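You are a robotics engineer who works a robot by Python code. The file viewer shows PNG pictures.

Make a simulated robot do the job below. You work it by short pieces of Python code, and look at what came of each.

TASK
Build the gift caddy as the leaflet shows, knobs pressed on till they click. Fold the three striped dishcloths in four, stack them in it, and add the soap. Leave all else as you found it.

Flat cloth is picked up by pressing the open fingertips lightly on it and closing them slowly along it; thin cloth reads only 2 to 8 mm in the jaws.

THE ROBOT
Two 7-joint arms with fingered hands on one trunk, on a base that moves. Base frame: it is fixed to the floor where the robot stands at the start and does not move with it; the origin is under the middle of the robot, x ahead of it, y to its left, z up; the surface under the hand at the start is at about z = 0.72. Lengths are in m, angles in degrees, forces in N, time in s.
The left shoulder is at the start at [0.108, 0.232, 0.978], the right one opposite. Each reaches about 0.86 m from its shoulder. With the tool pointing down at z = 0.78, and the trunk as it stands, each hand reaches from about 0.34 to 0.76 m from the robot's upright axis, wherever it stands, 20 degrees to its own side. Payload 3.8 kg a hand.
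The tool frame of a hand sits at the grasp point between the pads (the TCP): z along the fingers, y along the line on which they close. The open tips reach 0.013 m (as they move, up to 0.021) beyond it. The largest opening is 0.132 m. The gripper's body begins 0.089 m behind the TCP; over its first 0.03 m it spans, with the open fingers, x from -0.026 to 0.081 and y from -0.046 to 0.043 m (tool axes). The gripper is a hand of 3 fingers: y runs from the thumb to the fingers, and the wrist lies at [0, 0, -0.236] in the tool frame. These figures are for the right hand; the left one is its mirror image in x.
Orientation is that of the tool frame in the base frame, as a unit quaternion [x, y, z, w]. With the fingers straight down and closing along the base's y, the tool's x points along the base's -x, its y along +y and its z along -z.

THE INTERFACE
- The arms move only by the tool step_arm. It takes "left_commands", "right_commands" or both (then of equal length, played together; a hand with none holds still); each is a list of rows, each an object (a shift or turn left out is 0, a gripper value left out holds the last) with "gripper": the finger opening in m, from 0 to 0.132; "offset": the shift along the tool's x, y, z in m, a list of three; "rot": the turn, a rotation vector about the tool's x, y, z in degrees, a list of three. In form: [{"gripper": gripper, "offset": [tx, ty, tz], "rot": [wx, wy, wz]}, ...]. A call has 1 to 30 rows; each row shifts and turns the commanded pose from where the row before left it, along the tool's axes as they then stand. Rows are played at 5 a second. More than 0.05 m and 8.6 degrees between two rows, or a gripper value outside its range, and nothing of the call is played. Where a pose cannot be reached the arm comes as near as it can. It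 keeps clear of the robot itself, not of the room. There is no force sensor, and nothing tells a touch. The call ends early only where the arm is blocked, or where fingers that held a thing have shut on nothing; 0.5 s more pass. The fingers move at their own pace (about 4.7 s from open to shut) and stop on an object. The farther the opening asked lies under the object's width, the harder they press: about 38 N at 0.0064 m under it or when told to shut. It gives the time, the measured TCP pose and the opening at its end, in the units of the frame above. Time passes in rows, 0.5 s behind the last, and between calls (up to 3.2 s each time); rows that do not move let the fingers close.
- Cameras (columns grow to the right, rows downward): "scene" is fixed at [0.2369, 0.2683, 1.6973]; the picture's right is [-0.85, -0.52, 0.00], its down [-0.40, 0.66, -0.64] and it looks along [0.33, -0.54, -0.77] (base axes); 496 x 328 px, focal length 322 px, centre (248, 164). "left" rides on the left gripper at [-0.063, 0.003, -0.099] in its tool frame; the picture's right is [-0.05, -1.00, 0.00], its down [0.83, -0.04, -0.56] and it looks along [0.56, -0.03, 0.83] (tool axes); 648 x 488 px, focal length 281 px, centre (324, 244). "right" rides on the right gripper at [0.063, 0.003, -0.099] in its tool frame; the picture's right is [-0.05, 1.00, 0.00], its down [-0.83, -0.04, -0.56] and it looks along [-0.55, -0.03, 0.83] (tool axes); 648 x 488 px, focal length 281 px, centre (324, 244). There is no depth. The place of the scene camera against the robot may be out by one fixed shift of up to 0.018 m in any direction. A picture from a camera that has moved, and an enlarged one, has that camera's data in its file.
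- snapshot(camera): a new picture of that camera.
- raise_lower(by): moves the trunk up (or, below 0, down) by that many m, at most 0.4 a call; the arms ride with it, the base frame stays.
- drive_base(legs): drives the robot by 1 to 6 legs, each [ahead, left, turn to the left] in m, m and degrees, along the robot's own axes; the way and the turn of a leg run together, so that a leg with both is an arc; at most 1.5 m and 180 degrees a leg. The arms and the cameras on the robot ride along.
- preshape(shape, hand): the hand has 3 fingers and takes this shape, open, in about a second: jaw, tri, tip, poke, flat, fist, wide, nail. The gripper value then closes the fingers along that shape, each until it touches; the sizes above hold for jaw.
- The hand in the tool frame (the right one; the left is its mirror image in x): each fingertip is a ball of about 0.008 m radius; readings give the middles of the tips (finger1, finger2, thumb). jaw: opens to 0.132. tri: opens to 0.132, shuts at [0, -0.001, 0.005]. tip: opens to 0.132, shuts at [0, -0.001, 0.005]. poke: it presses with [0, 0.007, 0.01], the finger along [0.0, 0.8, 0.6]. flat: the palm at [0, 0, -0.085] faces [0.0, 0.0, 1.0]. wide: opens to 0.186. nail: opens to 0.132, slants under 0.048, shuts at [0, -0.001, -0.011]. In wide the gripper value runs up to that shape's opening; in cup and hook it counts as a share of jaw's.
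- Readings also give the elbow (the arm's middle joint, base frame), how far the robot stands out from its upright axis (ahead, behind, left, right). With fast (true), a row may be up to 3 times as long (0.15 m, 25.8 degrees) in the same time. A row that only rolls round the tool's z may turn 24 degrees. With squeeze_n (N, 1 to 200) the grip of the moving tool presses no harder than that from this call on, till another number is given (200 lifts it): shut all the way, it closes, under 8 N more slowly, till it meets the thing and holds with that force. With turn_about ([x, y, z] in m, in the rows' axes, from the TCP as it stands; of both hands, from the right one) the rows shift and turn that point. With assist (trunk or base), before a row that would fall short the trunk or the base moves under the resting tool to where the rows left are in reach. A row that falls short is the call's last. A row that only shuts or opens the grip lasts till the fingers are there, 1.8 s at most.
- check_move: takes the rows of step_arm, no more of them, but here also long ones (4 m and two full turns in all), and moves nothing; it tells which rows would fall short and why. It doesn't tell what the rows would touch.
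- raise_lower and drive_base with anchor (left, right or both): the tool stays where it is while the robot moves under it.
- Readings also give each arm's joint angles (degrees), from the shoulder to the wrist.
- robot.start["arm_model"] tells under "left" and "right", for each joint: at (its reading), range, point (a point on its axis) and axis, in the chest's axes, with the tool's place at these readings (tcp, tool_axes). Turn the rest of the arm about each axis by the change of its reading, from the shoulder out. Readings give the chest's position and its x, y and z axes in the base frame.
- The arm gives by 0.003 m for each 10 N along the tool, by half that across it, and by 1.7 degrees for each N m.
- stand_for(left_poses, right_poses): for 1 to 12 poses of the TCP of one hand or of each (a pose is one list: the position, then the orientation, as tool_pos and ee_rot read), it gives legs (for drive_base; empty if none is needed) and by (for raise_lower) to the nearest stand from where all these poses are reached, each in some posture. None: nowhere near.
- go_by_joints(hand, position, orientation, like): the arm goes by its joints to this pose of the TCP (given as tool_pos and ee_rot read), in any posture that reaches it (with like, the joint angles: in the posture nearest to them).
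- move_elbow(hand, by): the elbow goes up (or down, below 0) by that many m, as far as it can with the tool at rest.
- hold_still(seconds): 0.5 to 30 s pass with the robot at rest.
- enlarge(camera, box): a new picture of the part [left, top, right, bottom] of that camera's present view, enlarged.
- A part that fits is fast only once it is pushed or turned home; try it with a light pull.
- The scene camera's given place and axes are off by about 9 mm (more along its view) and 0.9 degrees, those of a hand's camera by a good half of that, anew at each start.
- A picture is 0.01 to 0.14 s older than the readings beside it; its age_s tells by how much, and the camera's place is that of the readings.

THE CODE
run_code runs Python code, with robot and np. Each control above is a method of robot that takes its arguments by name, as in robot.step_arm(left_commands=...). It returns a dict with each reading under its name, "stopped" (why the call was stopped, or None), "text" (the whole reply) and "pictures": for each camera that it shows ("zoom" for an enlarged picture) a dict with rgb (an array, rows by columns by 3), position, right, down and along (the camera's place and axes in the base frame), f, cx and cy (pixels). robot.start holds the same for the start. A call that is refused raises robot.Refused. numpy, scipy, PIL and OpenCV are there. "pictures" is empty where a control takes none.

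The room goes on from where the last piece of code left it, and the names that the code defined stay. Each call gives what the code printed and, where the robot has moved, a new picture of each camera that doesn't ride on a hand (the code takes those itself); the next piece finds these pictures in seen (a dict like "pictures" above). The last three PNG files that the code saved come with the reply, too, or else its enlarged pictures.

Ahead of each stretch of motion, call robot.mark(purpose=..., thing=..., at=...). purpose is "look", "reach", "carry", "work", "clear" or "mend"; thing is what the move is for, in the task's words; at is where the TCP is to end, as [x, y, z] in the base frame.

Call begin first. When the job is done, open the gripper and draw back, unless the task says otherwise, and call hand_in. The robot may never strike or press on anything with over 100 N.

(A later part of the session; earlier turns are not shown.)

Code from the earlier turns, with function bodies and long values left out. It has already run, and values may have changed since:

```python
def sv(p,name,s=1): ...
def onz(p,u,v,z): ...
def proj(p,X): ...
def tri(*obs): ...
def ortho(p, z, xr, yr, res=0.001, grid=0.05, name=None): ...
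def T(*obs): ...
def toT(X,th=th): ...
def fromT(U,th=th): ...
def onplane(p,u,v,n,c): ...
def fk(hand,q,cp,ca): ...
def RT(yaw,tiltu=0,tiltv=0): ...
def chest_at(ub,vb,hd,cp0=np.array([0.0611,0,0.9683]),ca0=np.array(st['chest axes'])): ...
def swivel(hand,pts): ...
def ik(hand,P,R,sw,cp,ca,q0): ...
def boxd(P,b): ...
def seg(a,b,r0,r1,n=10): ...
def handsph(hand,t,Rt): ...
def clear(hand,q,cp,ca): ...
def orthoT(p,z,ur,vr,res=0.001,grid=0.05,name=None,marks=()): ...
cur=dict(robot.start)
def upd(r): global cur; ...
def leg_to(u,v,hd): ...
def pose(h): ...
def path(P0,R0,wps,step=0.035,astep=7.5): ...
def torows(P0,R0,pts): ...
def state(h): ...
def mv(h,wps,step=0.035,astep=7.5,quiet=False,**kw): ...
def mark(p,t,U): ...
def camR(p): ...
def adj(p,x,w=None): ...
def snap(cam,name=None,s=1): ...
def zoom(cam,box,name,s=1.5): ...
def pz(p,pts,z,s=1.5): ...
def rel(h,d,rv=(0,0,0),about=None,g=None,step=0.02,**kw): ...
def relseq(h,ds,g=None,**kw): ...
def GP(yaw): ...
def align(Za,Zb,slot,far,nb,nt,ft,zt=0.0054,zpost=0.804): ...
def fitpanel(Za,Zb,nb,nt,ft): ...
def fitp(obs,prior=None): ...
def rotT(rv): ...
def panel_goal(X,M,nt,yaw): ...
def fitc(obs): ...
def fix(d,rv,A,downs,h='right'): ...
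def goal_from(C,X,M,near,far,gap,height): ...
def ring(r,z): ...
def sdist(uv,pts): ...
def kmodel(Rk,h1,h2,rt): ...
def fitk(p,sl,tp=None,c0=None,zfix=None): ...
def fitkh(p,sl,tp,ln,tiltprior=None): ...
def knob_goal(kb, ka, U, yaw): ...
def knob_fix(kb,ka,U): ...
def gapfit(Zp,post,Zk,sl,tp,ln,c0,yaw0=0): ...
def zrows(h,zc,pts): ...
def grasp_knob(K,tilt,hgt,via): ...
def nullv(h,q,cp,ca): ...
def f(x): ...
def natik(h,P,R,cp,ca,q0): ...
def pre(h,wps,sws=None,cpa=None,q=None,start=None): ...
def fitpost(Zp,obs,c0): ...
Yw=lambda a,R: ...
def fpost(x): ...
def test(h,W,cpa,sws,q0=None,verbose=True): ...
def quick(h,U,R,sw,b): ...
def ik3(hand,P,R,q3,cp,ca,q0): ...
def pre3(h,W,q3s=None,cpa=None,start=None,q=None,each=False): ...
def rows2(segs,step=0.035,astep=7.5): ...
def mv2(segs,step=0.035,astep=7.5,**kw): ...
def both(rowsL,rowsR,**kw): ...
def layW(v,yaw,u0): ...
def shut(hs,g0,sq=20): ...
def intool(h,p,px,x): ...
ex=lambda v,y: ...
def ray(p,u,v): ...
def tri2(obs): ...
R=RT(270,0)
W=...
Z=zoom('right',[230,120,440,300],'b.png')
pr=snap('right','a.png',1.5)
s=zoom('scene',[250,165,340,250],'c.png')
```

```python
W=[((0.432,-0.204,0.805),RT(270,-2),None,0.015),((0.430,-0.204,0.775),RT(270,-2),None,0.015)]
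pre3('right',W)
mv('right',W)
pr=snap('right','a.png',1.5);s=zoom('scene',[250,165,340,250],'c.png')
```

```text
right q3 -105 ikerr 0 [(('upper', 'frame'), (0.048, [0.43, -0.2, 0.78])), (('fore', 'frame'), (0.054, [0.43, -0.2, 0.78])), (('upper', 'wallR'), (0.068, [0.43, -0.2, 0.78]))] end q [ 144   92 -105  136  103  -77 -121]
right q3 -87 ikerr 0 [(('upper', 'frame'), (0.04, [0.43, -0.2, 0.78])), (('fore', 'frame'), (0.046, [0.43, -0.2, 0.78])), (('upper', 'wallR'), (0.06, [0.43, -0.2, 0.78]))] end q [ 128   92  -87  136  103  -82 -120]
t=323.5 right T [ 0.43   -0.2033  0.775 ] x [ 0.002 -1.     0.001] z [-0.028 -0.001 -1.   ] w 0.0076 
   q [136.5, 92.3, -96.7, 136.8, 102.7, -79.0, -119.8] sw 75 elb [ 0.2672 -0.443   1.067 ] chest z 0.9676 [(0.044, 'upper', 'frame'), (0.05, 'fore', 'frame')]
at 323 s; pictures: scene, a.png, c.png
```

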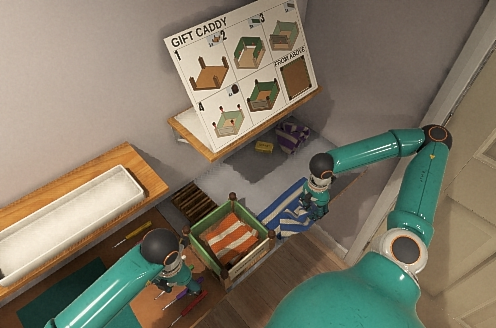

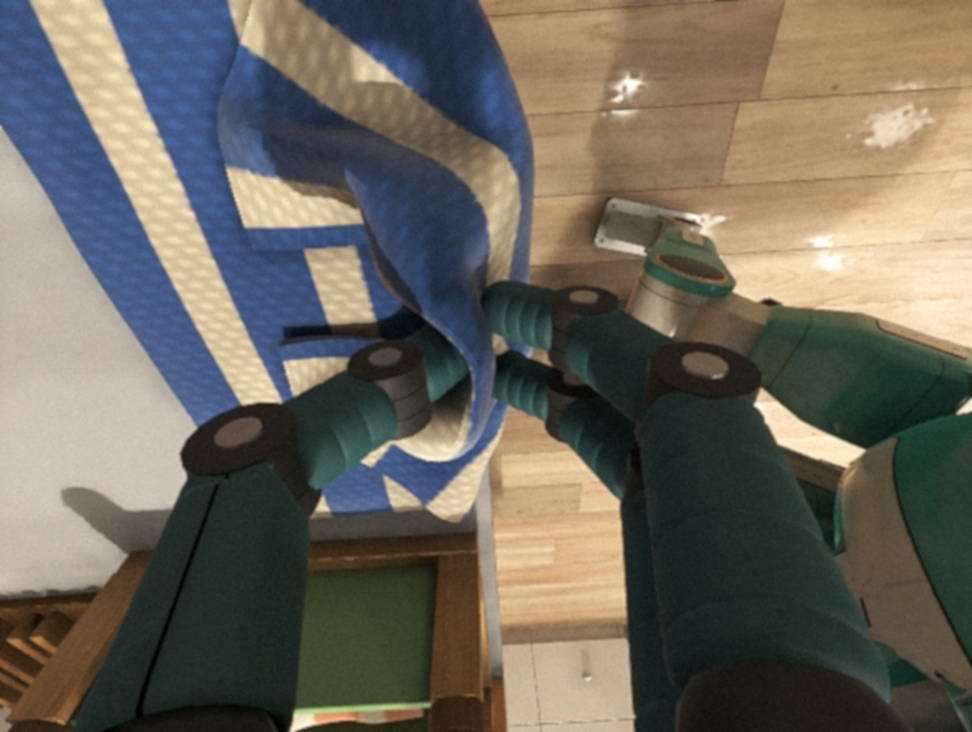

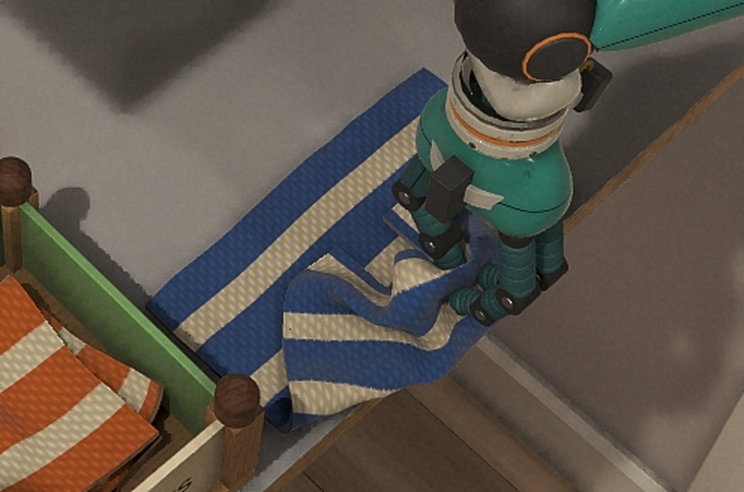

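```python
print(pz(s,[(145,303),(423,67),(200,255),(390,93)],0.7275).round(4).tolist())
mv('right',[((0.447,-0.204,0.766),RT(270,0),None,0.012)],quiet=True)
r=upd(robot.step_arm(right_commands=[{'gripper':0.034}],squeeze_n=20))
WL=[((0.47,0.20,0.882),RT(114,2),0.034),((0.47,0.06,0.885),RT(102,4),0.034),((0.49,-0.07,0.875),RT(92,5),0.034),((0.515,-0.105,0.80),RT(90,3),0.034)]
WR=[((0.452,-0.21,0.80),RT(270,1),0.034),((0.49,-0.275,0.805),RT(270,2),0.034),((0.52,-0.305,0.80),RT(270,2),0.034),((0.527,-0.305,0.785),RT(270,2),0.034)]
pre3('left',WL,q3s=(-82,-62));pre3('right',WR)
mark('reach','blue striped dishcloth',(0.53,-0.305,0.737))
mv2(list(zip(WL,WR)),step=0.04)
pr=snap('right','a.png',1.5);pl=snap('left','b.png',1.5)
```

```text
[[0.5576, -0.0733], [0.5668, -0.3312], [0.56, -0.121], [0.5667, -0.2991]]
left q3 -82 ikerr 0 [(('upper', 'shelfL'), (0.038, [0.52, -0.1, 0.8])), (('fore', 'shelfL'), (0.044, [0.52, -0.1, 0.8])), (('upper', 'tray'), (0.056, [0.52, -0.1, 0.8]))] end q [138  25 -82  87 -79  87 -78]
left q3 -62 ikerr 0 [(('upper', 'shelfL'), (0.018, [0.48, 0.03, 0.88])), (('fore', 'shelfL'), (0.024, [0.48, 0.03, 0.88])), (('upper', 'tray'), (0.036, [0.48, 0.03, 0.88]))] end q [123  20 -62  87 -96 104 -77]
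right q3 -110 ikerr 0 [(('upper', 'frame'), (0.04, [0.49, -0.28, 0.8])), (('fore', 'frame'), (0.046, [0.49, -0.28, 0.8])), (('upper', 'wallR'), (0.06, [0.49, -0.28, 0.8]))] end q [ 144   93 -110  112  104  -77 -146]
right q3 -92 ikerr 0 [(('upper', 'frame'), (0.034, [0.49, -0.28, 0.8])), (('fore', 'frame'), (0.04, [0.49, -0.28, 0.8])), (('upper', 'wallR'), (0.054, [0.49, -0.28, 0.8]))] end q [ 129   94  -92  113  101  -81 -145]
t=328.4 left T [ 0.5157 -0.1051  0.8011] x [ 0.005  1.    -0.001] z [ 0.054 -0.001 -0.999] w 0.0342 
   q [134.1, 23.8, -76.6, 86.9, -83.4, 91.3, -77.6] sw 84 elb [0.5401 0.1913 1.029 ] chest z 0.9673 [(0.035, 'upper', 'shelfL'), (0.041, 'fore', 'shelfL')]
t=328.4 right T [ 0.5273 -0.3055  0.7854] x [ 0.002 -1.     0.003] z [ 0.03  -0.003 -1.   ] w 0.0342 
   q [133.9, 93.8, -97.7, 112.3, 102.2, -80.0, -145.5] sw 76 elb [ 0.2602 -0.4473  1.06  ] chest z 0.9673 [(0.039, 'upper', 'frame'), (0.045, 'fore', 'frame')]
at 328 s; pictures: scene, a.png, b.png
```

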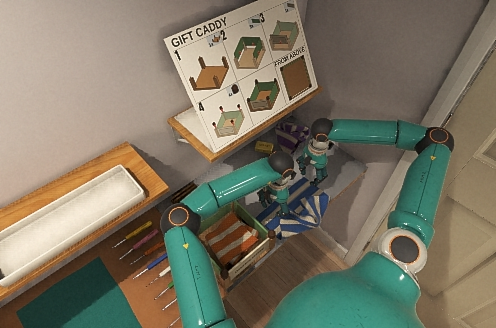

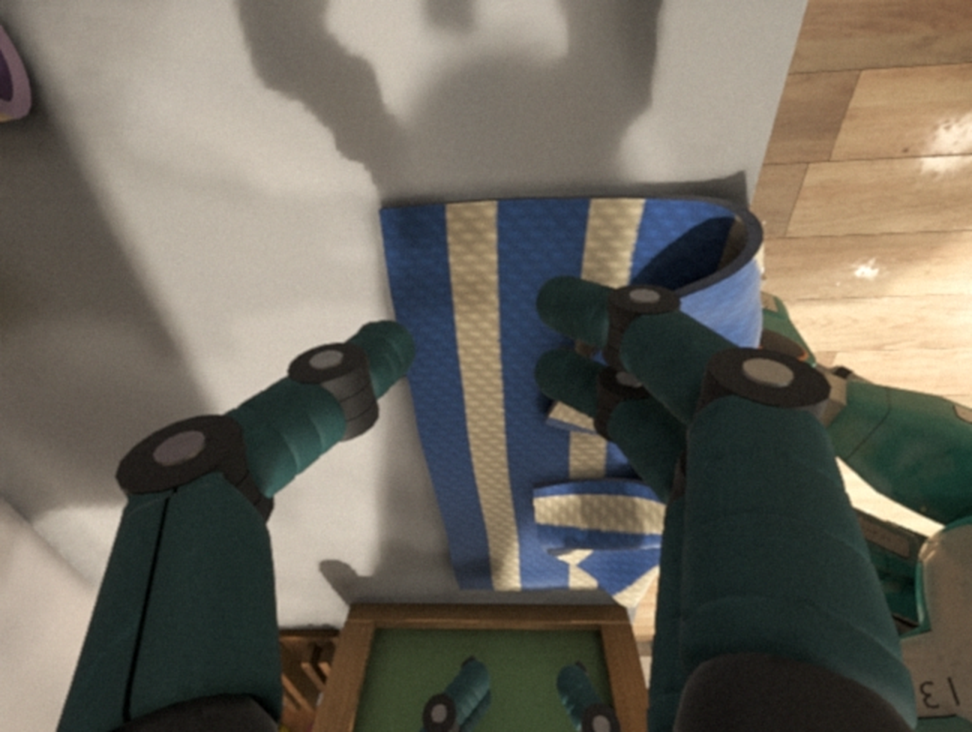

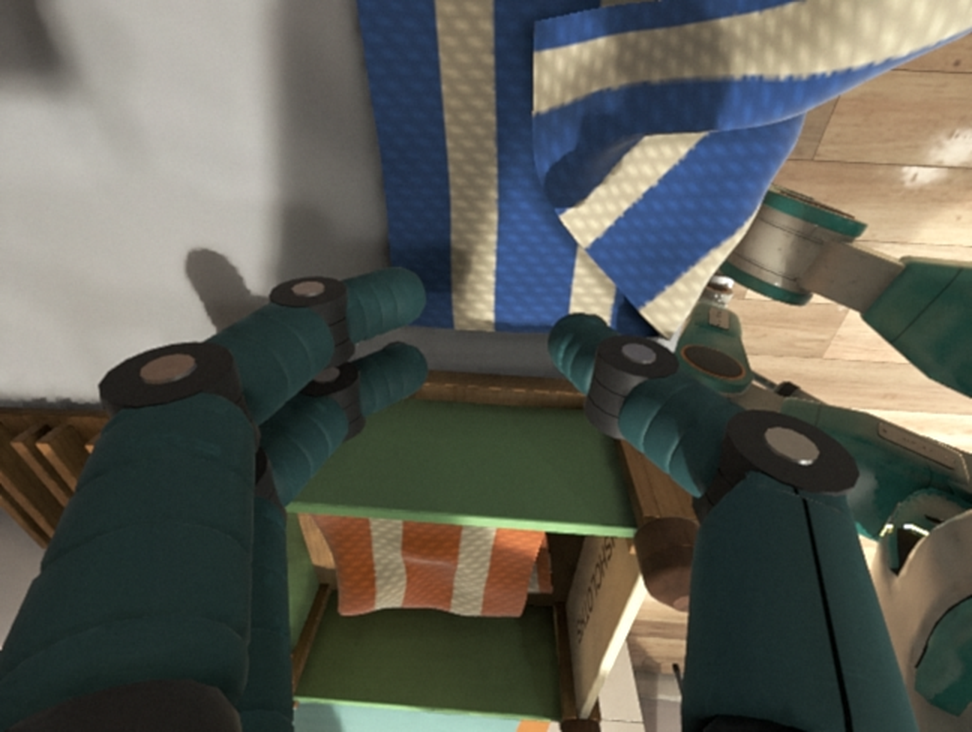

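```python
a=pz(pr,[(381,210),(392,300),(470,201)],0.7275);b=pz(pl,[(390,262),(452,329),(386,200)],0.729);print(a.round(4).tolist(),b.round(4).tolist())
UR=np.array([a[1,0]-0.035,a[2,1]+0.029,0.7345]);UL=np.array([b[0,0]-0.035,b[1,1]-0.029,0.7365]);print(UL,UR)
RL=RT(91,0.3);RR=RT(271,-0.7)
mv2([((UL+[0,0,0.018],RL,None),(UR+[0,0,0.016],RR,None),0.025),((UL,RL,None),(UR,RR,None),0.006)])
mark('work','blue striped dishcloth',UR)
shut(('left','right'),0.034,20)
Zr=zoom('right',[200,110,460,305],'a.png');Zl=zoom('left',[200,110,460,305],'b.png')
```

```text
[[0.5628, -0.3337], [0.565, -0.2976], [0.5296, -0.3354]] [[0.5602, -0.1018], [0.5337, -0.0715], [0.5598, -0.127]]
[ 0.52521 -0.1005   0.7365 ] [ 0.53003 -0.30637  0.7345 ]
t=330.1 left T [ 0.5247 -0.1008  0.7393] x [-0.019  1.    -0.002] z [ 0.006 -0.002 -1.   ] w 0.0333 
   q [127.6, 23.5, -79.6, 85.6, -86.7, 86.8, -78.9] sw 85 elb [0.5466 0.1972 0.99  ] chest z 0.9679 [(0.043, 'upper', 'shelfL'), (0.049, 'fore', 'shelfL')]
t=330.1 right T [ 0.5305 -0.3058  0.7374] x [ 0.016 -1.     0.002] z [-0.007 -0.002 -1.   ] w 0.0347 
   q [130.1, 90.4, -101.9, 110.2, 100.3, -74.4, -146.7] sw 71 elb [ 0.2789 -0.4436  1.05  ] chest z 0.9679 [(0.044, 'upper', 'frame'), (0.05, 'fore', 'frame')]
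left [ 0.5246 -0.1009  0.7378] w 0.0101 [[-0.0123, 0.009, 0.0034], [0.0121, 0.0083, 0.0038], [0.0001, -0.0064, 0.0006]]
right [ 0.5303 -0.3055  0.7356] w 0.0073 [[0.012, 0.0066, 0.0027], [-0.0121, 0.0078, 0.0032], [0.0003, -0.0066, 0.0014]]
at 332 s; pictures: scene, a.png, b.png
```

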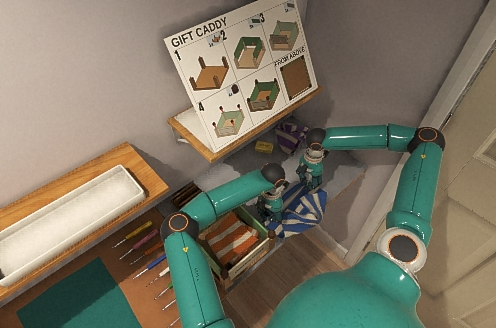

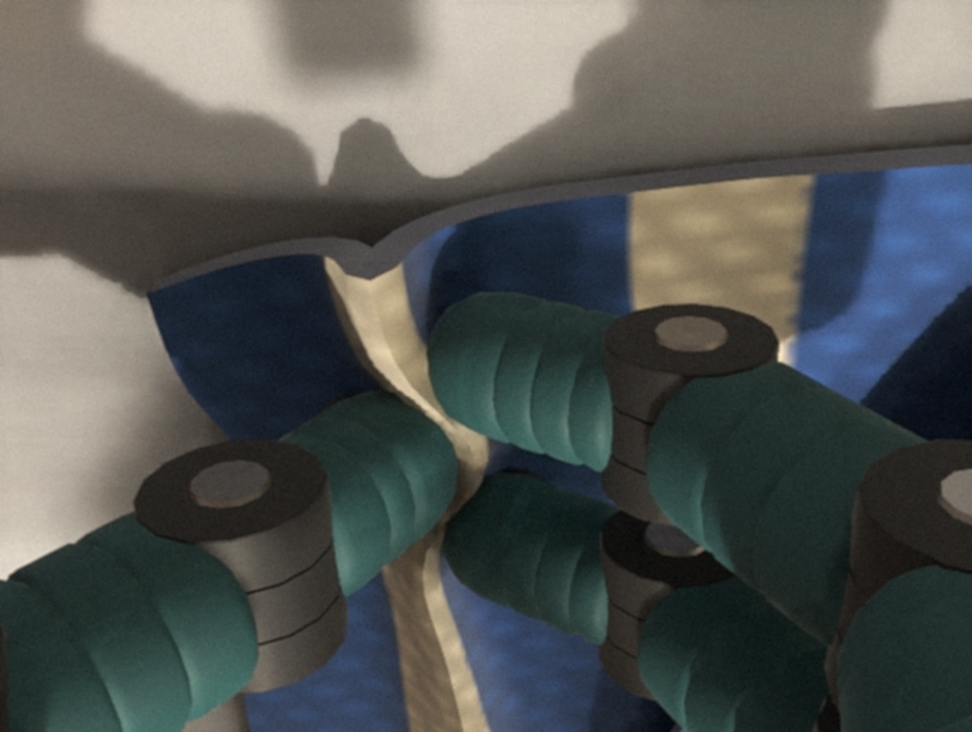

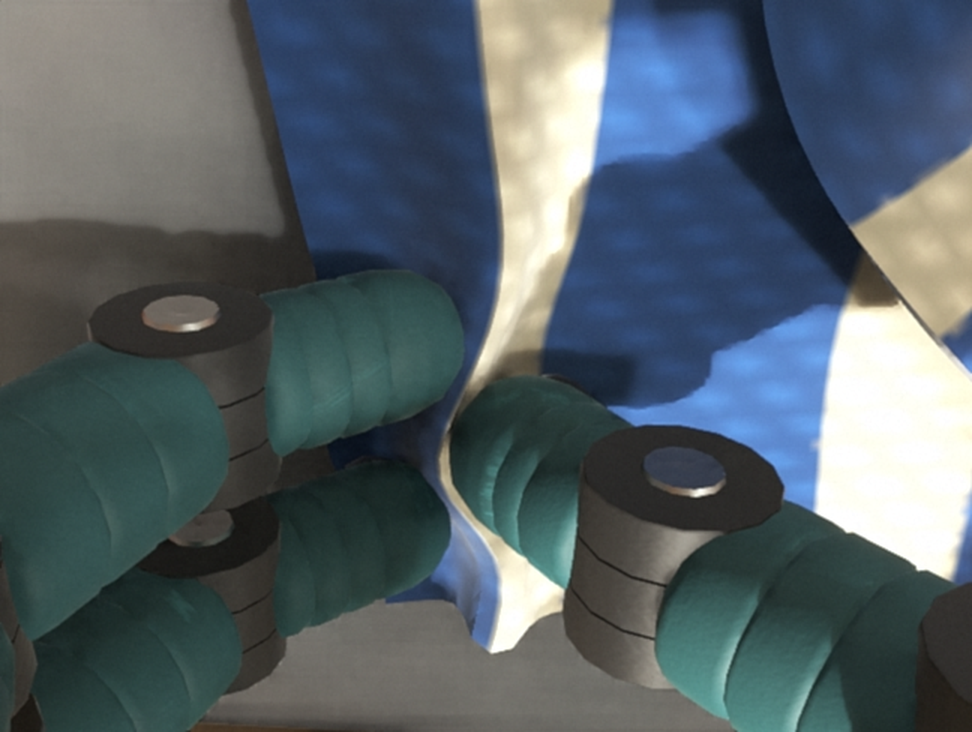

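```python
vL,vR=-0.108,-0.308
WL=[((0.525,-0.103,0.753),RT(91,1),None),((0.535,vL,0.87),RT(90,10),None),((0.560,vL,0.975),RT(90,16),None),((0.572,vL,0.975),RT(90,19),None)]
WR=[((0.530,-0.304,0.751),RT(271,1),None),((0.538,vR,0.866),RT(270,10),None),((0.562,vR,0.968),RT(270,16),None),((0.574,vR,0.968),RT(270,19),None)]
pre3('left',WL,q3s=(-85,-68));pre3('right',WR,q3s=(-100,-82))
mv2([(WL[0],WR[0],0.008),(WL[1],WR[1],0.025),(WL[2],WR[2],0.022),(WL[3],WR[3],0.006)]);print(cur['left_fingertips'],cur['right_fingertips'])
pr=snap('right','a.png',1.5);pl=snap('left','b.png',1.5);s=zoom('scene',[245,135,335,225],'c.png')
```

```text
left q3 -85 ikerr 0 [(('upper', 'shelfL'), (0.035, [0.52, -0.1, 0.75])), (('fore', 'shelfL'), (0.041, [0.52, -0.1, 0.75])), (('palm', 'shelfR'), (0.043, [0.57, -0.11, 0.98]))] end q [159  26 -85  73 -75  95 -89]
left q3 -68 ikerr 0 [(('upper', 'shelfL'), (0.038, [0.53, -0.11, 0.83])), (('palm', 'shelfR'), (0.043, [0.57, -0.11, 0.98])), (('fore', 'shelfL'), (0.044, [0.53, -0.11, 0.83]))] end q [149  23 -68  73 -89 106 -88]
right q3 -100 ikerr 0 [(('upper', 'frame'), (0.039, [0.53, -0.31, 0.79])), (('palm', 'shelfR'), (0.039, [0.57, -0.31, 0.97])), (('fore', 'frame'), (0.045, [0.53, -0.31, 0.79]))] end q [ 160   94 -100  104  106  -87 -149]
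right q3 -82 ikerr 0 [(('upper', 'frame'), (0.034, [0.53, -0.31, 0.79])), (('palm', 'shelfR'), (0.039, [0.57, -0.31, 0.97])), (('fore', 'frame'), (0.04, [0.53, -0.31, 0.79]))] end q [ 145   94  -82  104  104  -92 -148]
t=335.7 left T [ 0.5736 -0.1071  0.9745] x [-0.002  1.    -0.   ] z [ 0.328  0.001 -0.945] w 0.007 
   q [151.9, 24.5, -73.8, 73.6, -84.2, 102.3, -87.7] sw 77 elb [0.5005 0.1841 1.1289] chest z 0.9676 [(0.041, 'palm', 'shelfR'), (0.046, 'palm', 'leaflet')]
t=335.7 right T [ 0.5746 -0.308   0.9676] x [-0.    -1.    -0.001] z [ 0.324  0.001 -0.946] w 0.0062 
   q [148.8, 94.4, -86.4, 103.6, 104.4, -90.6, -148.3] sw 90 elb [ 0.2478 -0.4404  1.095 ] chest z 0.9676 [(0.038, 'palm', 'shelfR'), (0.045, 'palm', 'leaflet')]
[[-0.0118, 0.0091, 0.0044], [0.0119, 0.0089, 0.004], [0.0, -0.005, 0.0009]] [[0.012, 0.0066, 0.0027], [-0.0122, 0.007, 0.0025], [-0.0006, -0.0067, 0.0026]]
at 337 s; pictures: scene, a.png, b.png, c.png
```

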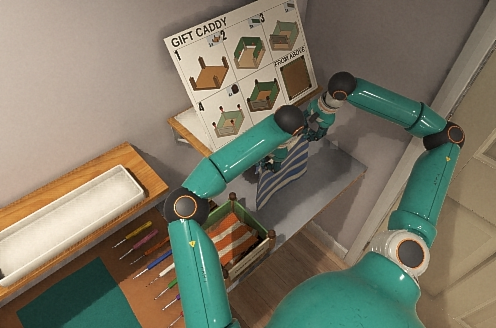

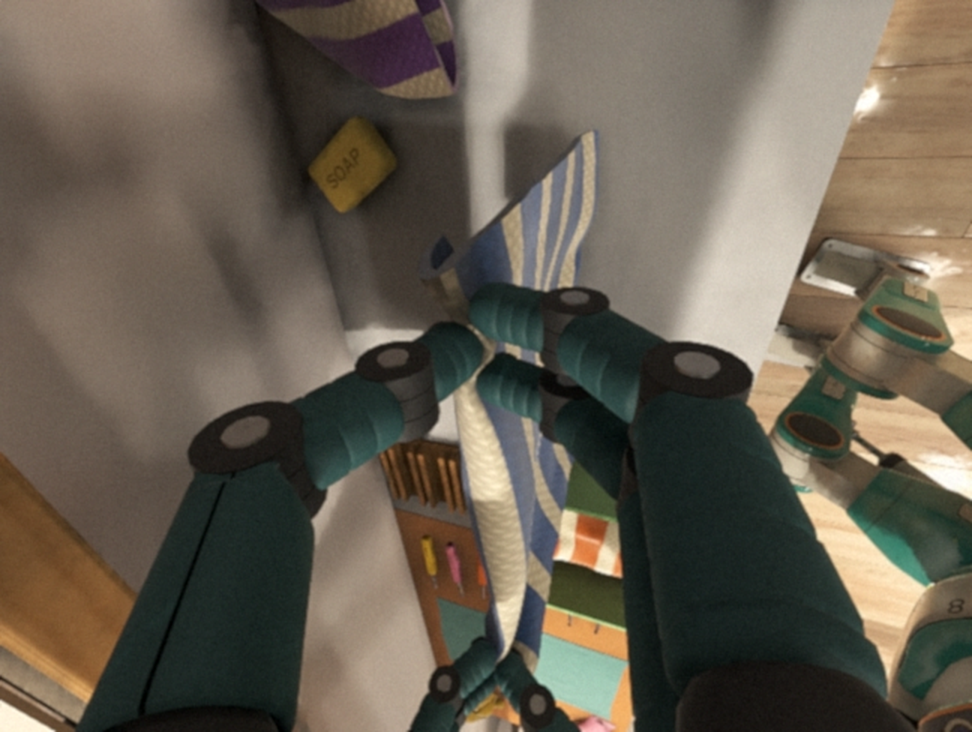

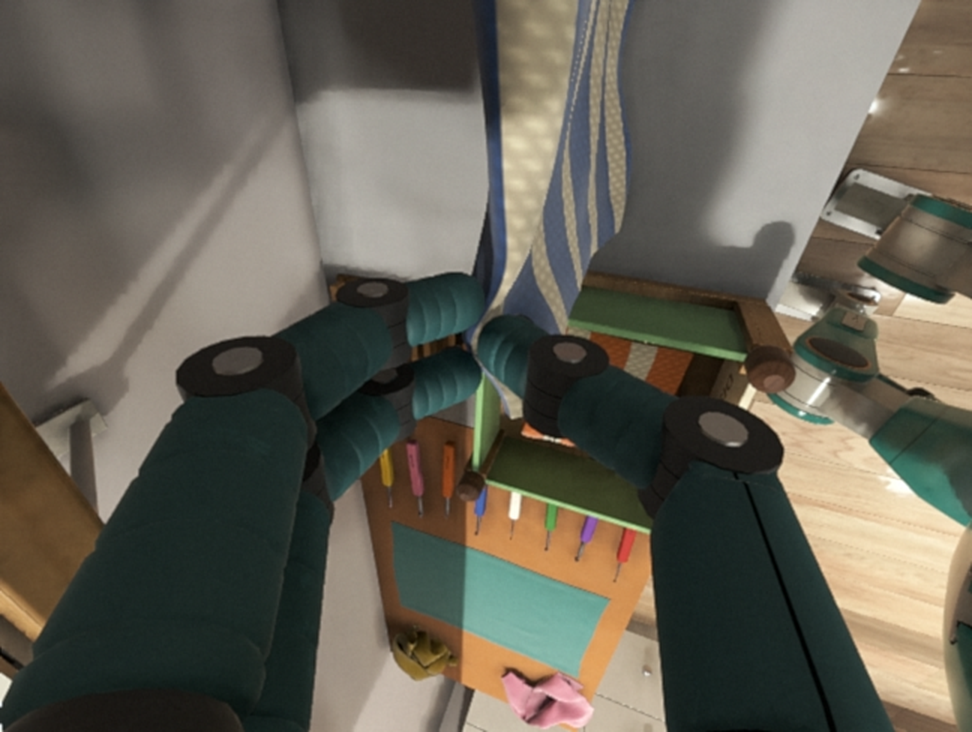

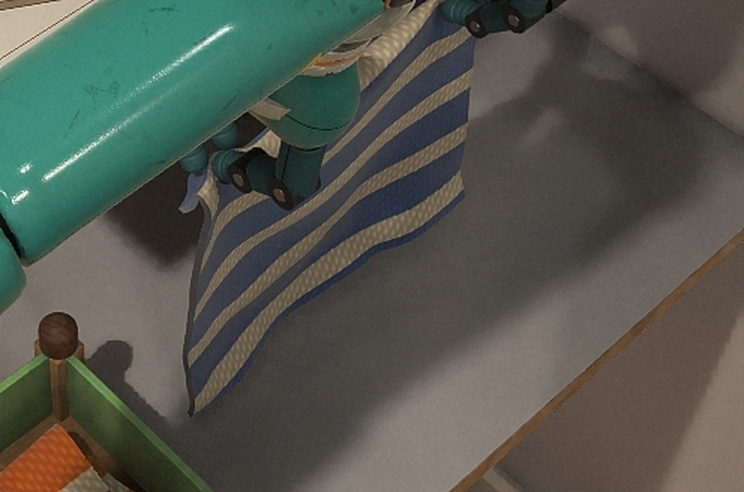

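```python
WL=[((0.577,vL,0.962),RT(90,19),None),((0.576,vL,0.953),RT(90,19),None),((0.553,vL,0.939),RT(90,16),None),((0.445,vL,0.830),RT(90,3),None)]
WR=[((0.579,vR,0.955),RT(270,19),None),((0.578,vR,0.946),RT(270,19),None),((0.555,vR,0.932),RT(270,16),None),((0.447,vR,0.823),RT(270,3),None)]
mark('work','blue striped dishcloth',WR[-1][0])
mv2([(WL[0],WR[0],0.008),(WL[1],WR[1],0.005),(WL[2],WR[2],0.012),(WL[3],WR[3],0.02)]);print(cur['left_fingertips'],cur['right_fingertips'])
pr=snap('right','a.png',1.5);pl=snap('left','b.png',1.5);s=zoom('scene',[235,150,335,245],'c.png')
```

```text
t=340.4 left T [ 0.4437 -0.1086  0.8295] x [-0.     1.    -0.002] z [ 0.046 -0.002 -0.999] w 0.007 
   q [137.8, 21.2, -73.5, 94.5, -79.6, 92.8, -65.9] sw 83 elb [0.5283 0.1742 1.0489] chest z 0.9683 [(0.046, 'upper', 'shelfL'), (0.052, 'fore', 'shelfL')]
t=340.4 right T [ 0.4465 -0.3083  0.8216] x [ 0.    -1.    -0.002] z [ 0.054  0.002 -0.999] w 0.0062 
   q [137.4, 108.6, -93.2, 127.8, 104.4, -85.8, -143.1] sw 82 elb [ 0.1789 -0.4644  1.0582] chest z 0.9683 [(0.043, 'upper', 'wallR'), (0.046, 'upper', 'frame')]
[[-0.0118, 0.0091, 0.0044], [0.0115, 0.0075, 0.0033], [0.0, -0.005, 0.0009]] [[0.012, 0.0066, 0.0027], [-0.0122, 0.007, 0.0025], [-0.0008, -0.0069, 0.0012]]
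at 341 s; pictures: scene, a.png, b.png, c.png
```

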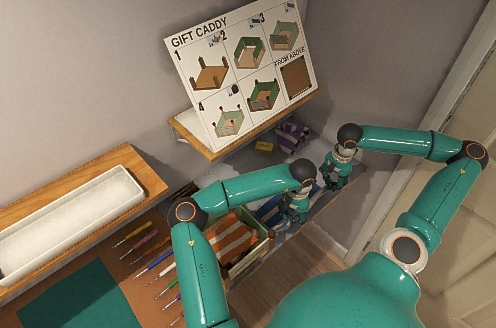

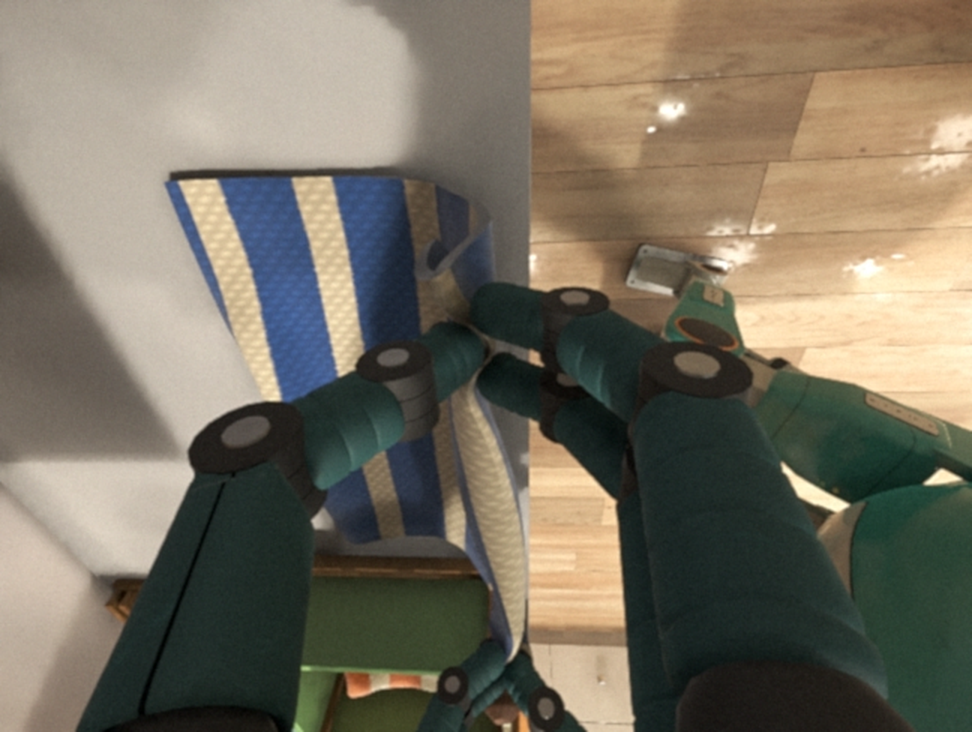

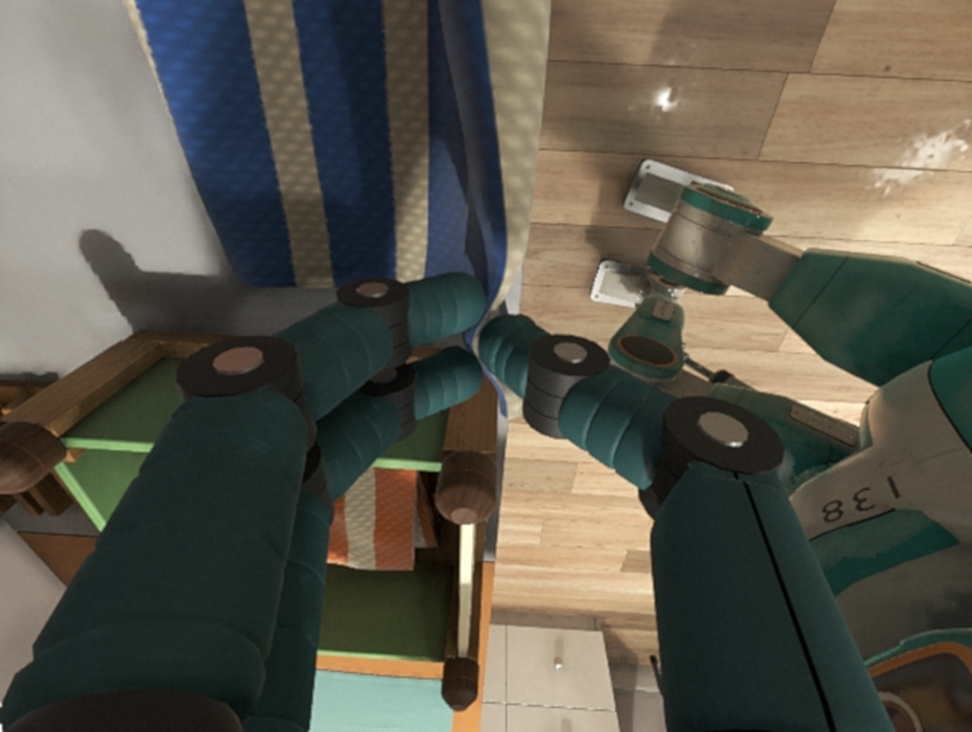

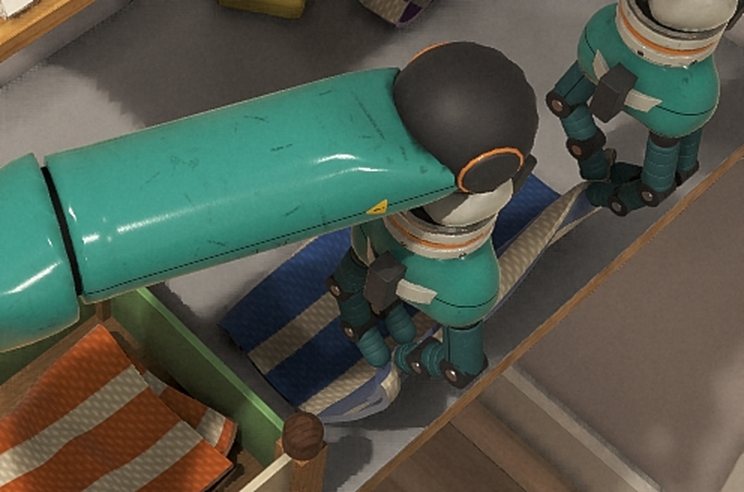

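```python
mark('mend','blue striped dishcloth',(0.577,vR,0.97))
WL=[((0.545,vL,0.945),RT(90,15),None),((0.572,vL,0.978),RT(90,19),None),((0.577,vL,0.978),RT(90,19),None)]
WR=[((0.547,vR,0.938),RT(270,15),None),((0.574,vR,0.971),RT(270,19),None),((0.579,vR,0.971),RT(270,19),None)]
mv2([(WL[0],WR[0],0.025),(WL[1],WR[1],0.012),(WL[2],WR[2],0.005)])
pr=snap('right','a.png',1.5);pl=snap('left','b.png',1.5);s=zoom('scene',[245,135,335,225],'c.png')
```

```text
t=343.5 left T [ 0.5766 -0.107   0.9783] x [0.001 1.    0.001] z [ 0.331  0.001 -0.944] w 0.0073 
   q [151.5, 24.2, -72.7, 72.7, -85.4, 103.3, -88.6] sw 78 elb [0.5012 0.1821 1.1279] chest z 0.9682 [(0.04, 'palm', 'shelfR'), (0.043, 'palm', 'leaflet')]
t=343.5 right T [ 0.5793 -0.308   0.9723] x [ 0.001 -1.     0.006] z [ 0.324 -0.006 -0.946] w 0.0062 
   q [148.8, 93.4, -86.1, 102.3, 104.1, -91.1, -148.6] sw 90 elb [ 0.2524 -0.4379  1.0969] chest z 0.9682 [(0.035, 'palm', 'shelfR'), (0.04, 'palm', 'leaflet')]
at 345 s; pictures: scene, a.png, b.png, c.png
```

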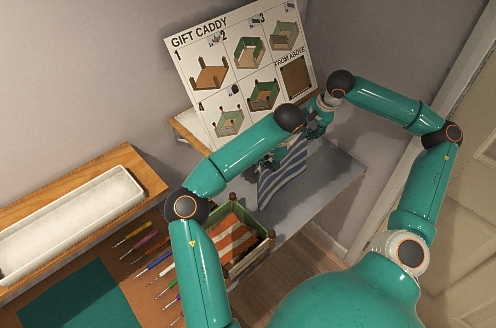

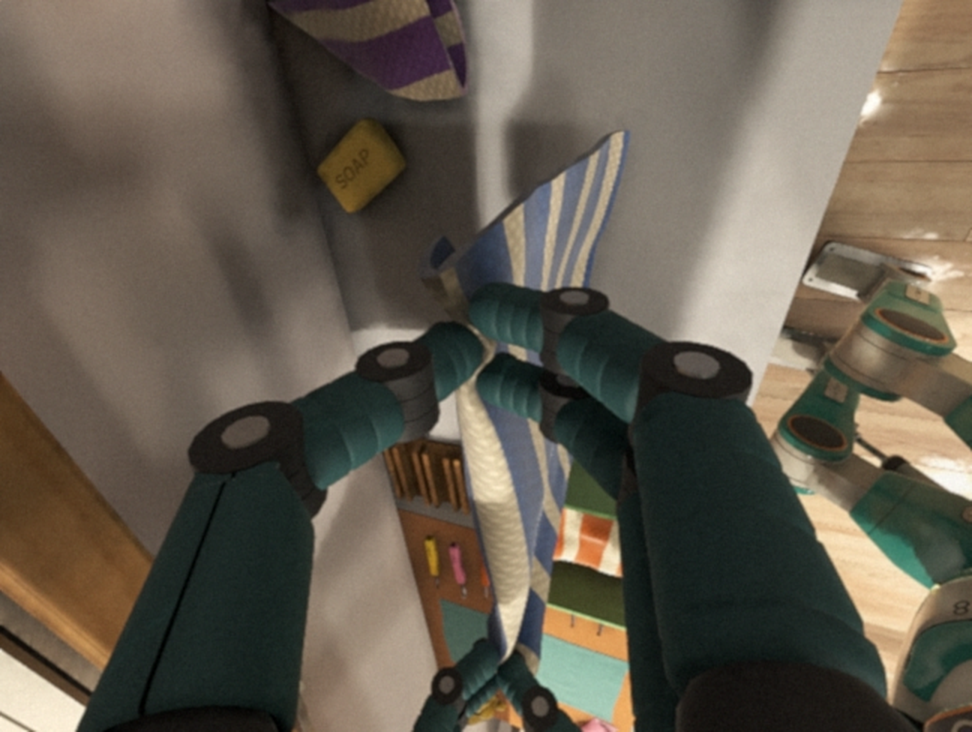

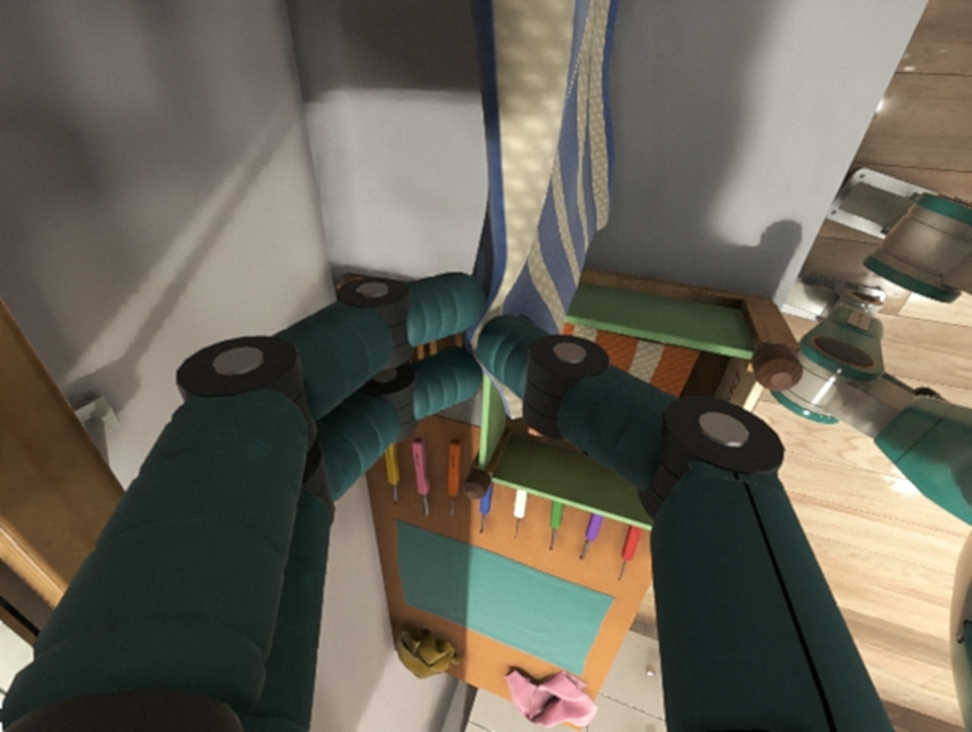

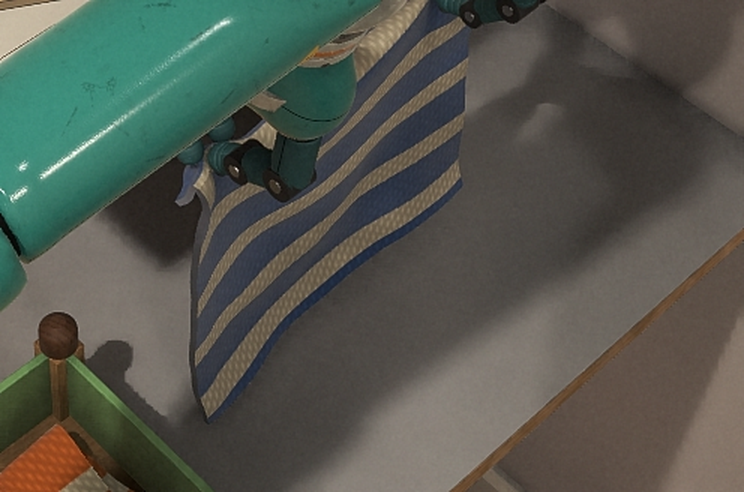

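```python
print([pz(s,[(208,423),(290,322),(462,185)],z).round(3).tolist() for z in (0.735,0.745)])
pts=[(0.584,0.972,20),(0.572,0.962,19),(0.548,0.952,16),(0.525,0.936,13),(0.432,0.834,2)]
WL=[((u-0.002,vL,z),RT(90,t),None) for u,z,t in pts];WR=[((u,vR,z-0.008),RT(270,t),None) for u,z,t in pts]
pre3('left',WL,q3s=(-85,-68));pre3('right',WR,q3s=(-100,-82))
mark('work','blue striped dishcloth',WR[-1][0])
mv2([(a,b,st_) for a,b,st_ in zip(WL,WR,(0.005,0.008,0.01,0.014,0.02))])
pr=snap('right','a.png',1.5);pl=snap('left','b.png',1.5);s=zoom('scene',[235,150,335,245],'c.png')
```

```text
[[[0.559, -0.095], [0.58, -0.188], [0.582, -0.362]], [[0.555, -0.09], [0.575, -0.183], [0.578, -0.355]]]
left q3 -85 ikerr 0 [(('palm', 'shelfR'), (0.034, [0.58, -0.11, 0.97])), (('palm', 'leaflet'), (0.039, [0.58, -0.11, 0.97])), (('cam', 'shelfR'), (0.053, [0.58, -0.11, 0.97]))] end q [149  23 -85  96 -69  81 -68]
left q3 -68 ikerr 0 [(('palm', 'shelfR'), (0.034, [0.58, -0.11, 0.97])), (('palm', 'leaflet'), (0.039, [0.58, -0.11, 0.97])), (('upper', 'shelfL'), (0.045, [0.43, -0.11, 0.83]))] end q [134  19 -68  95 -82  98 -63]
right q3 -100 ikerr 0 [(('palm', 'shelfR'), (0.03, [0.58, -0.31, 0.96])), (('palm', 'leaflet'), (0.037, [0.58, -0.31, 0.96])), (('upper', 'frame'), (0.04, [0.5, -0.31, 0.9]))] end q [ 145  110 -100  129  105  -88 -143]
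right q3 -82 ikerr 0 [(('palm', 'shelfR'), (0.03, [0.58, -0.31, 0.96])), (('upper', 'frame'), (0.036, [0.52, -0.31, 0.93])), (('palm', 'leaflet'), (0.037, [0.58, -0.31, 0.96]))] end q [ 128  110  -82  129  106  -88 -143]
t=348.5 left T [ 0.4297 -0.109   0.835 ] x [-0.006  1.    -0.002] z [ 0.036 -0.002 -0.999] w 0.0073 
   q [138.6, 20.7, -72.7, 95.4, -78.3, 93.0, -63.8] sw 83 elb [0.526  0.1714 1.0518] chest z 0.9676 [(0.048, 'upper', 'shelfL'), (0.054, 'fore', 'shelfL')]
t=348.5 right T [ 0.4326 -0.3074  0.8256] x [-0.001 -1.    -0.005] z [ 0.036  0.005 -0.999] w 0.0059 
   q [135.1, 110.2, -89.5, 129.2, 106.0, -87.5, -142.9] sw 83 elb [ 0.1694 -0.4651  1.0559] chest z 0.9676 [(0.042, 'upper', 'wallR'), (0.048, 'fore', 'wallR')]
at 349 s; pictures: scene, a.png, b.png, c.png
```

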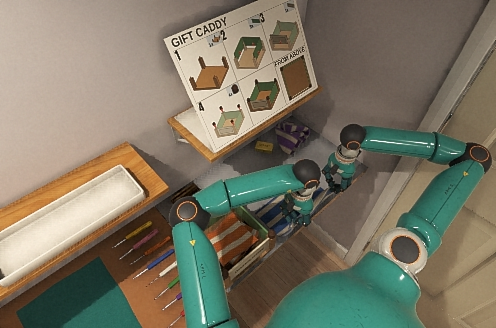

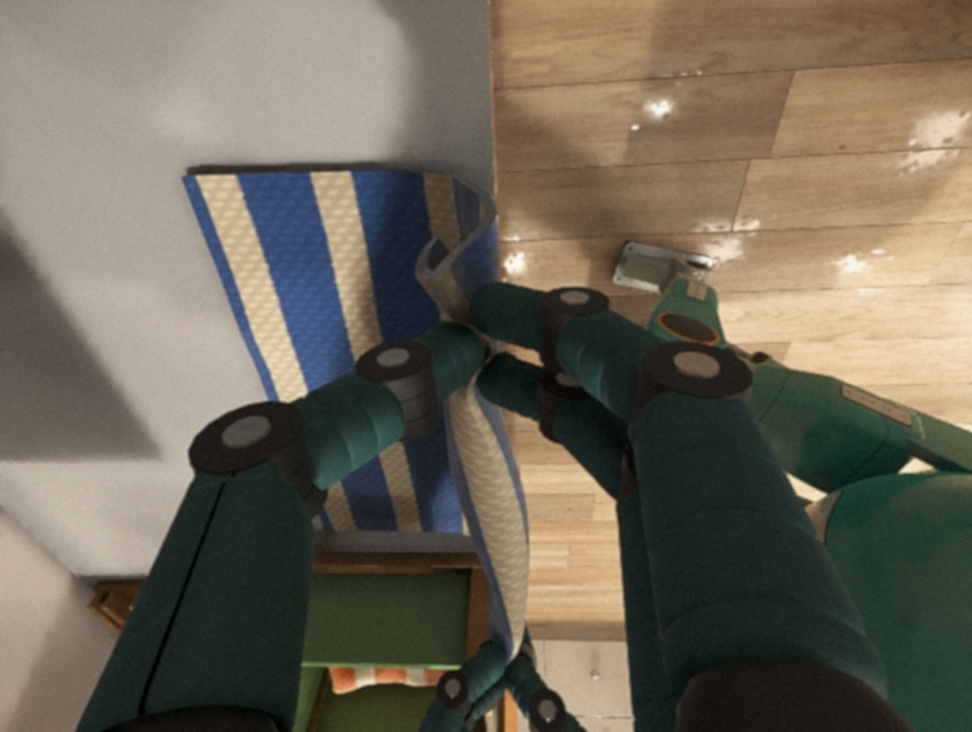

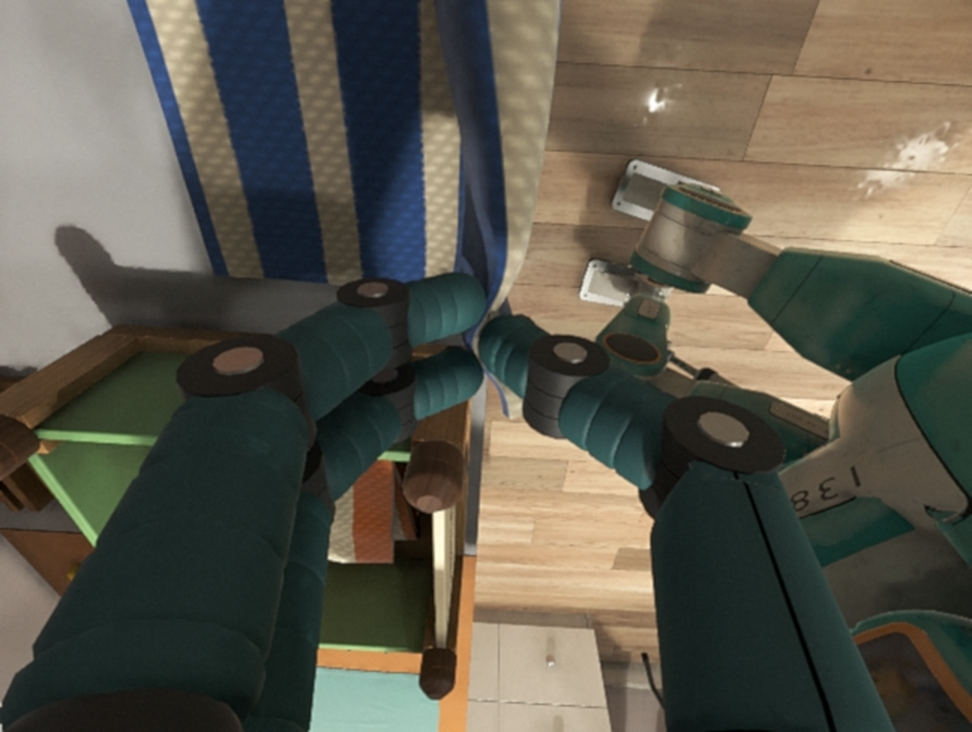

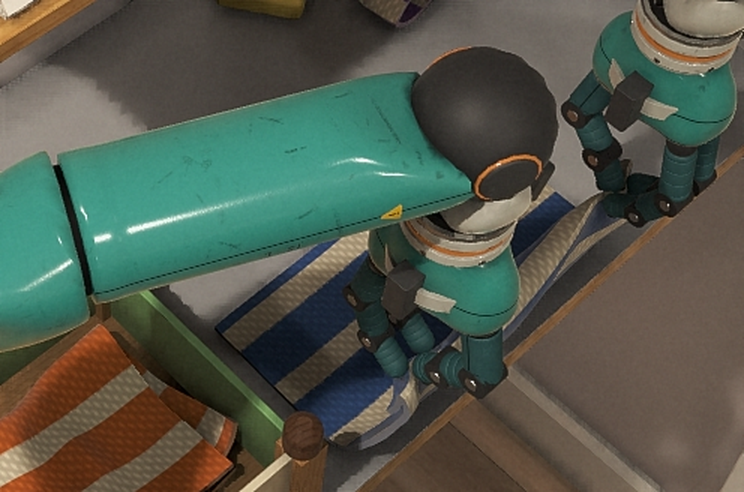

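```python
a=pz(pr,[(182,176),(235,335),(312,173)],0.7275);b=pz(pl,[(214,276),(190,200),(328,281)],0.729);print(a.round(4).tolist(),b.round(4).tolist())
CR=a[:2,0].mean()-0.129;CL=b[:2,0].mean()-0.129;vR2=a[2,1]+0.029;vL2=b[2,1]-0.030;print(CR,CL,vR2,vL2,vL2-vR2)
vm=(vR2+vL2)/2;vL,vR=vm+0.100,vm-0.100
def fl(C,v,z0,yaw,x,h,t): return ((C+x-0.005*np.sin(np.radians(t)),v,z0+h+0.0045),RT(yaw,t),None)
WR=[fl(CR,vR,0.729,270,*p) for p in [(0.005,0.083,6),(0.04,0.066,16),(0.069,0.038,27),(0.074,0.026,28)]]
WL=[fl(CL,vL,0.731,90,*p) for p in [(0.005,0.088,6),(0.043,0.070,16),(0.074,0.038,27),(0.080,0.023,28)]]
pre3('left',WL,q3s=(-90,-72));pre3('right',WR,q3s=(-100,-82))
mv2([(a_,b_,0.016) for a_,b_ in zip(WL,WR)])
pr=snap('right','a.png',1.5);pl=snap('left','b.png',1.5)
```

```text
[[0.5671, -0.3449], [0.575, -0.2632], [0.5078, -0.3432]] [[0.5742, -0.0793], [0.5743, -0.1171], [0.5145, -0.0807]]
0.44205000000000005 0.445245 -0.3142 -0.11073 0.20346999999999998
left q3 -90 ikerr 0 [(('upper', 'shelfL'), (0.054, [0.52, -0.11, 0.76])), (('fore', 'shelfL'), (0.06, [0.52, -0.11, 0.76])), (('upper', 'tray'), (0.078, [0.52, -0.11, 0.76]))] end q [ 139   18  -90   98 -103   88  -58]
left q3 -72 ikerr 0 [(('upper', 'shelfL'), (0.046, [0.45, -0.11, 0.82])), (('fore', 'shelfL'), (0.052, [0.45, -0.11, 0.82])), (('upper', 'tray'), (0.068, [0.45, -0.11, 0.82]))] end q [ 121   15  -72   98 -120  107  -66]
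right q3 -100 ikerr 0 [(('upper', 'wallR'), (0.039, [0.51, -0.31, 0.76])), (('fore', 'wallR'), (0.045, [0.51, -0.31, 0.76])), (('upper', 'frame'), (0.054, [0.45, -0.31, 0.82]))] end q [ 126  112 -100  135   73  -54 -132]
right q3 -82 ikerr 0 [(('upper', 'wallR'), (0.04, [0.51, -0.31, 0.76])), (('fore', 'wallR'), (0.046, [0.51, -0.31, 0.76])), (('upper', 'frame'), (0.054, [0.45, -0.31, 0.82]))] end q [ 109  112  -82  135   74  -53 -132]
t=351.1 left T [ 0.5228 -0.1127  0.7574] x [ 0.003  1.    -0.001] z [ 0.467 -0.002 -0.884] w 0.0073 
   q [138.0, 17.7, -89.0, 98.1, -104.2, 89.3, -58.7] sw 72 elb [0.523 0.157 1.036] chest z 0.9676 [(0.052, 'upper', 'shelfL'), (0.058, 'fore', 'shelfL')]
t=351.1 right T [ 0.5141 -0.3119  0.7591] x [-0.001 -1.    -0.001] z [ 0.471  0.    -0.882] w 0.0059 
   q [122.3, 112.0, -95.9, 135.4, 73.1, -53.3, -131.8] sw 74 elb [ 0.1599 -0.4679  1.0469] chest z 0.9676 [(0.039, 'upper', 'wallR'), (0.045, 'fore', 'wallR')]
at 351 s; pictures: scene, a.png, b.png
```

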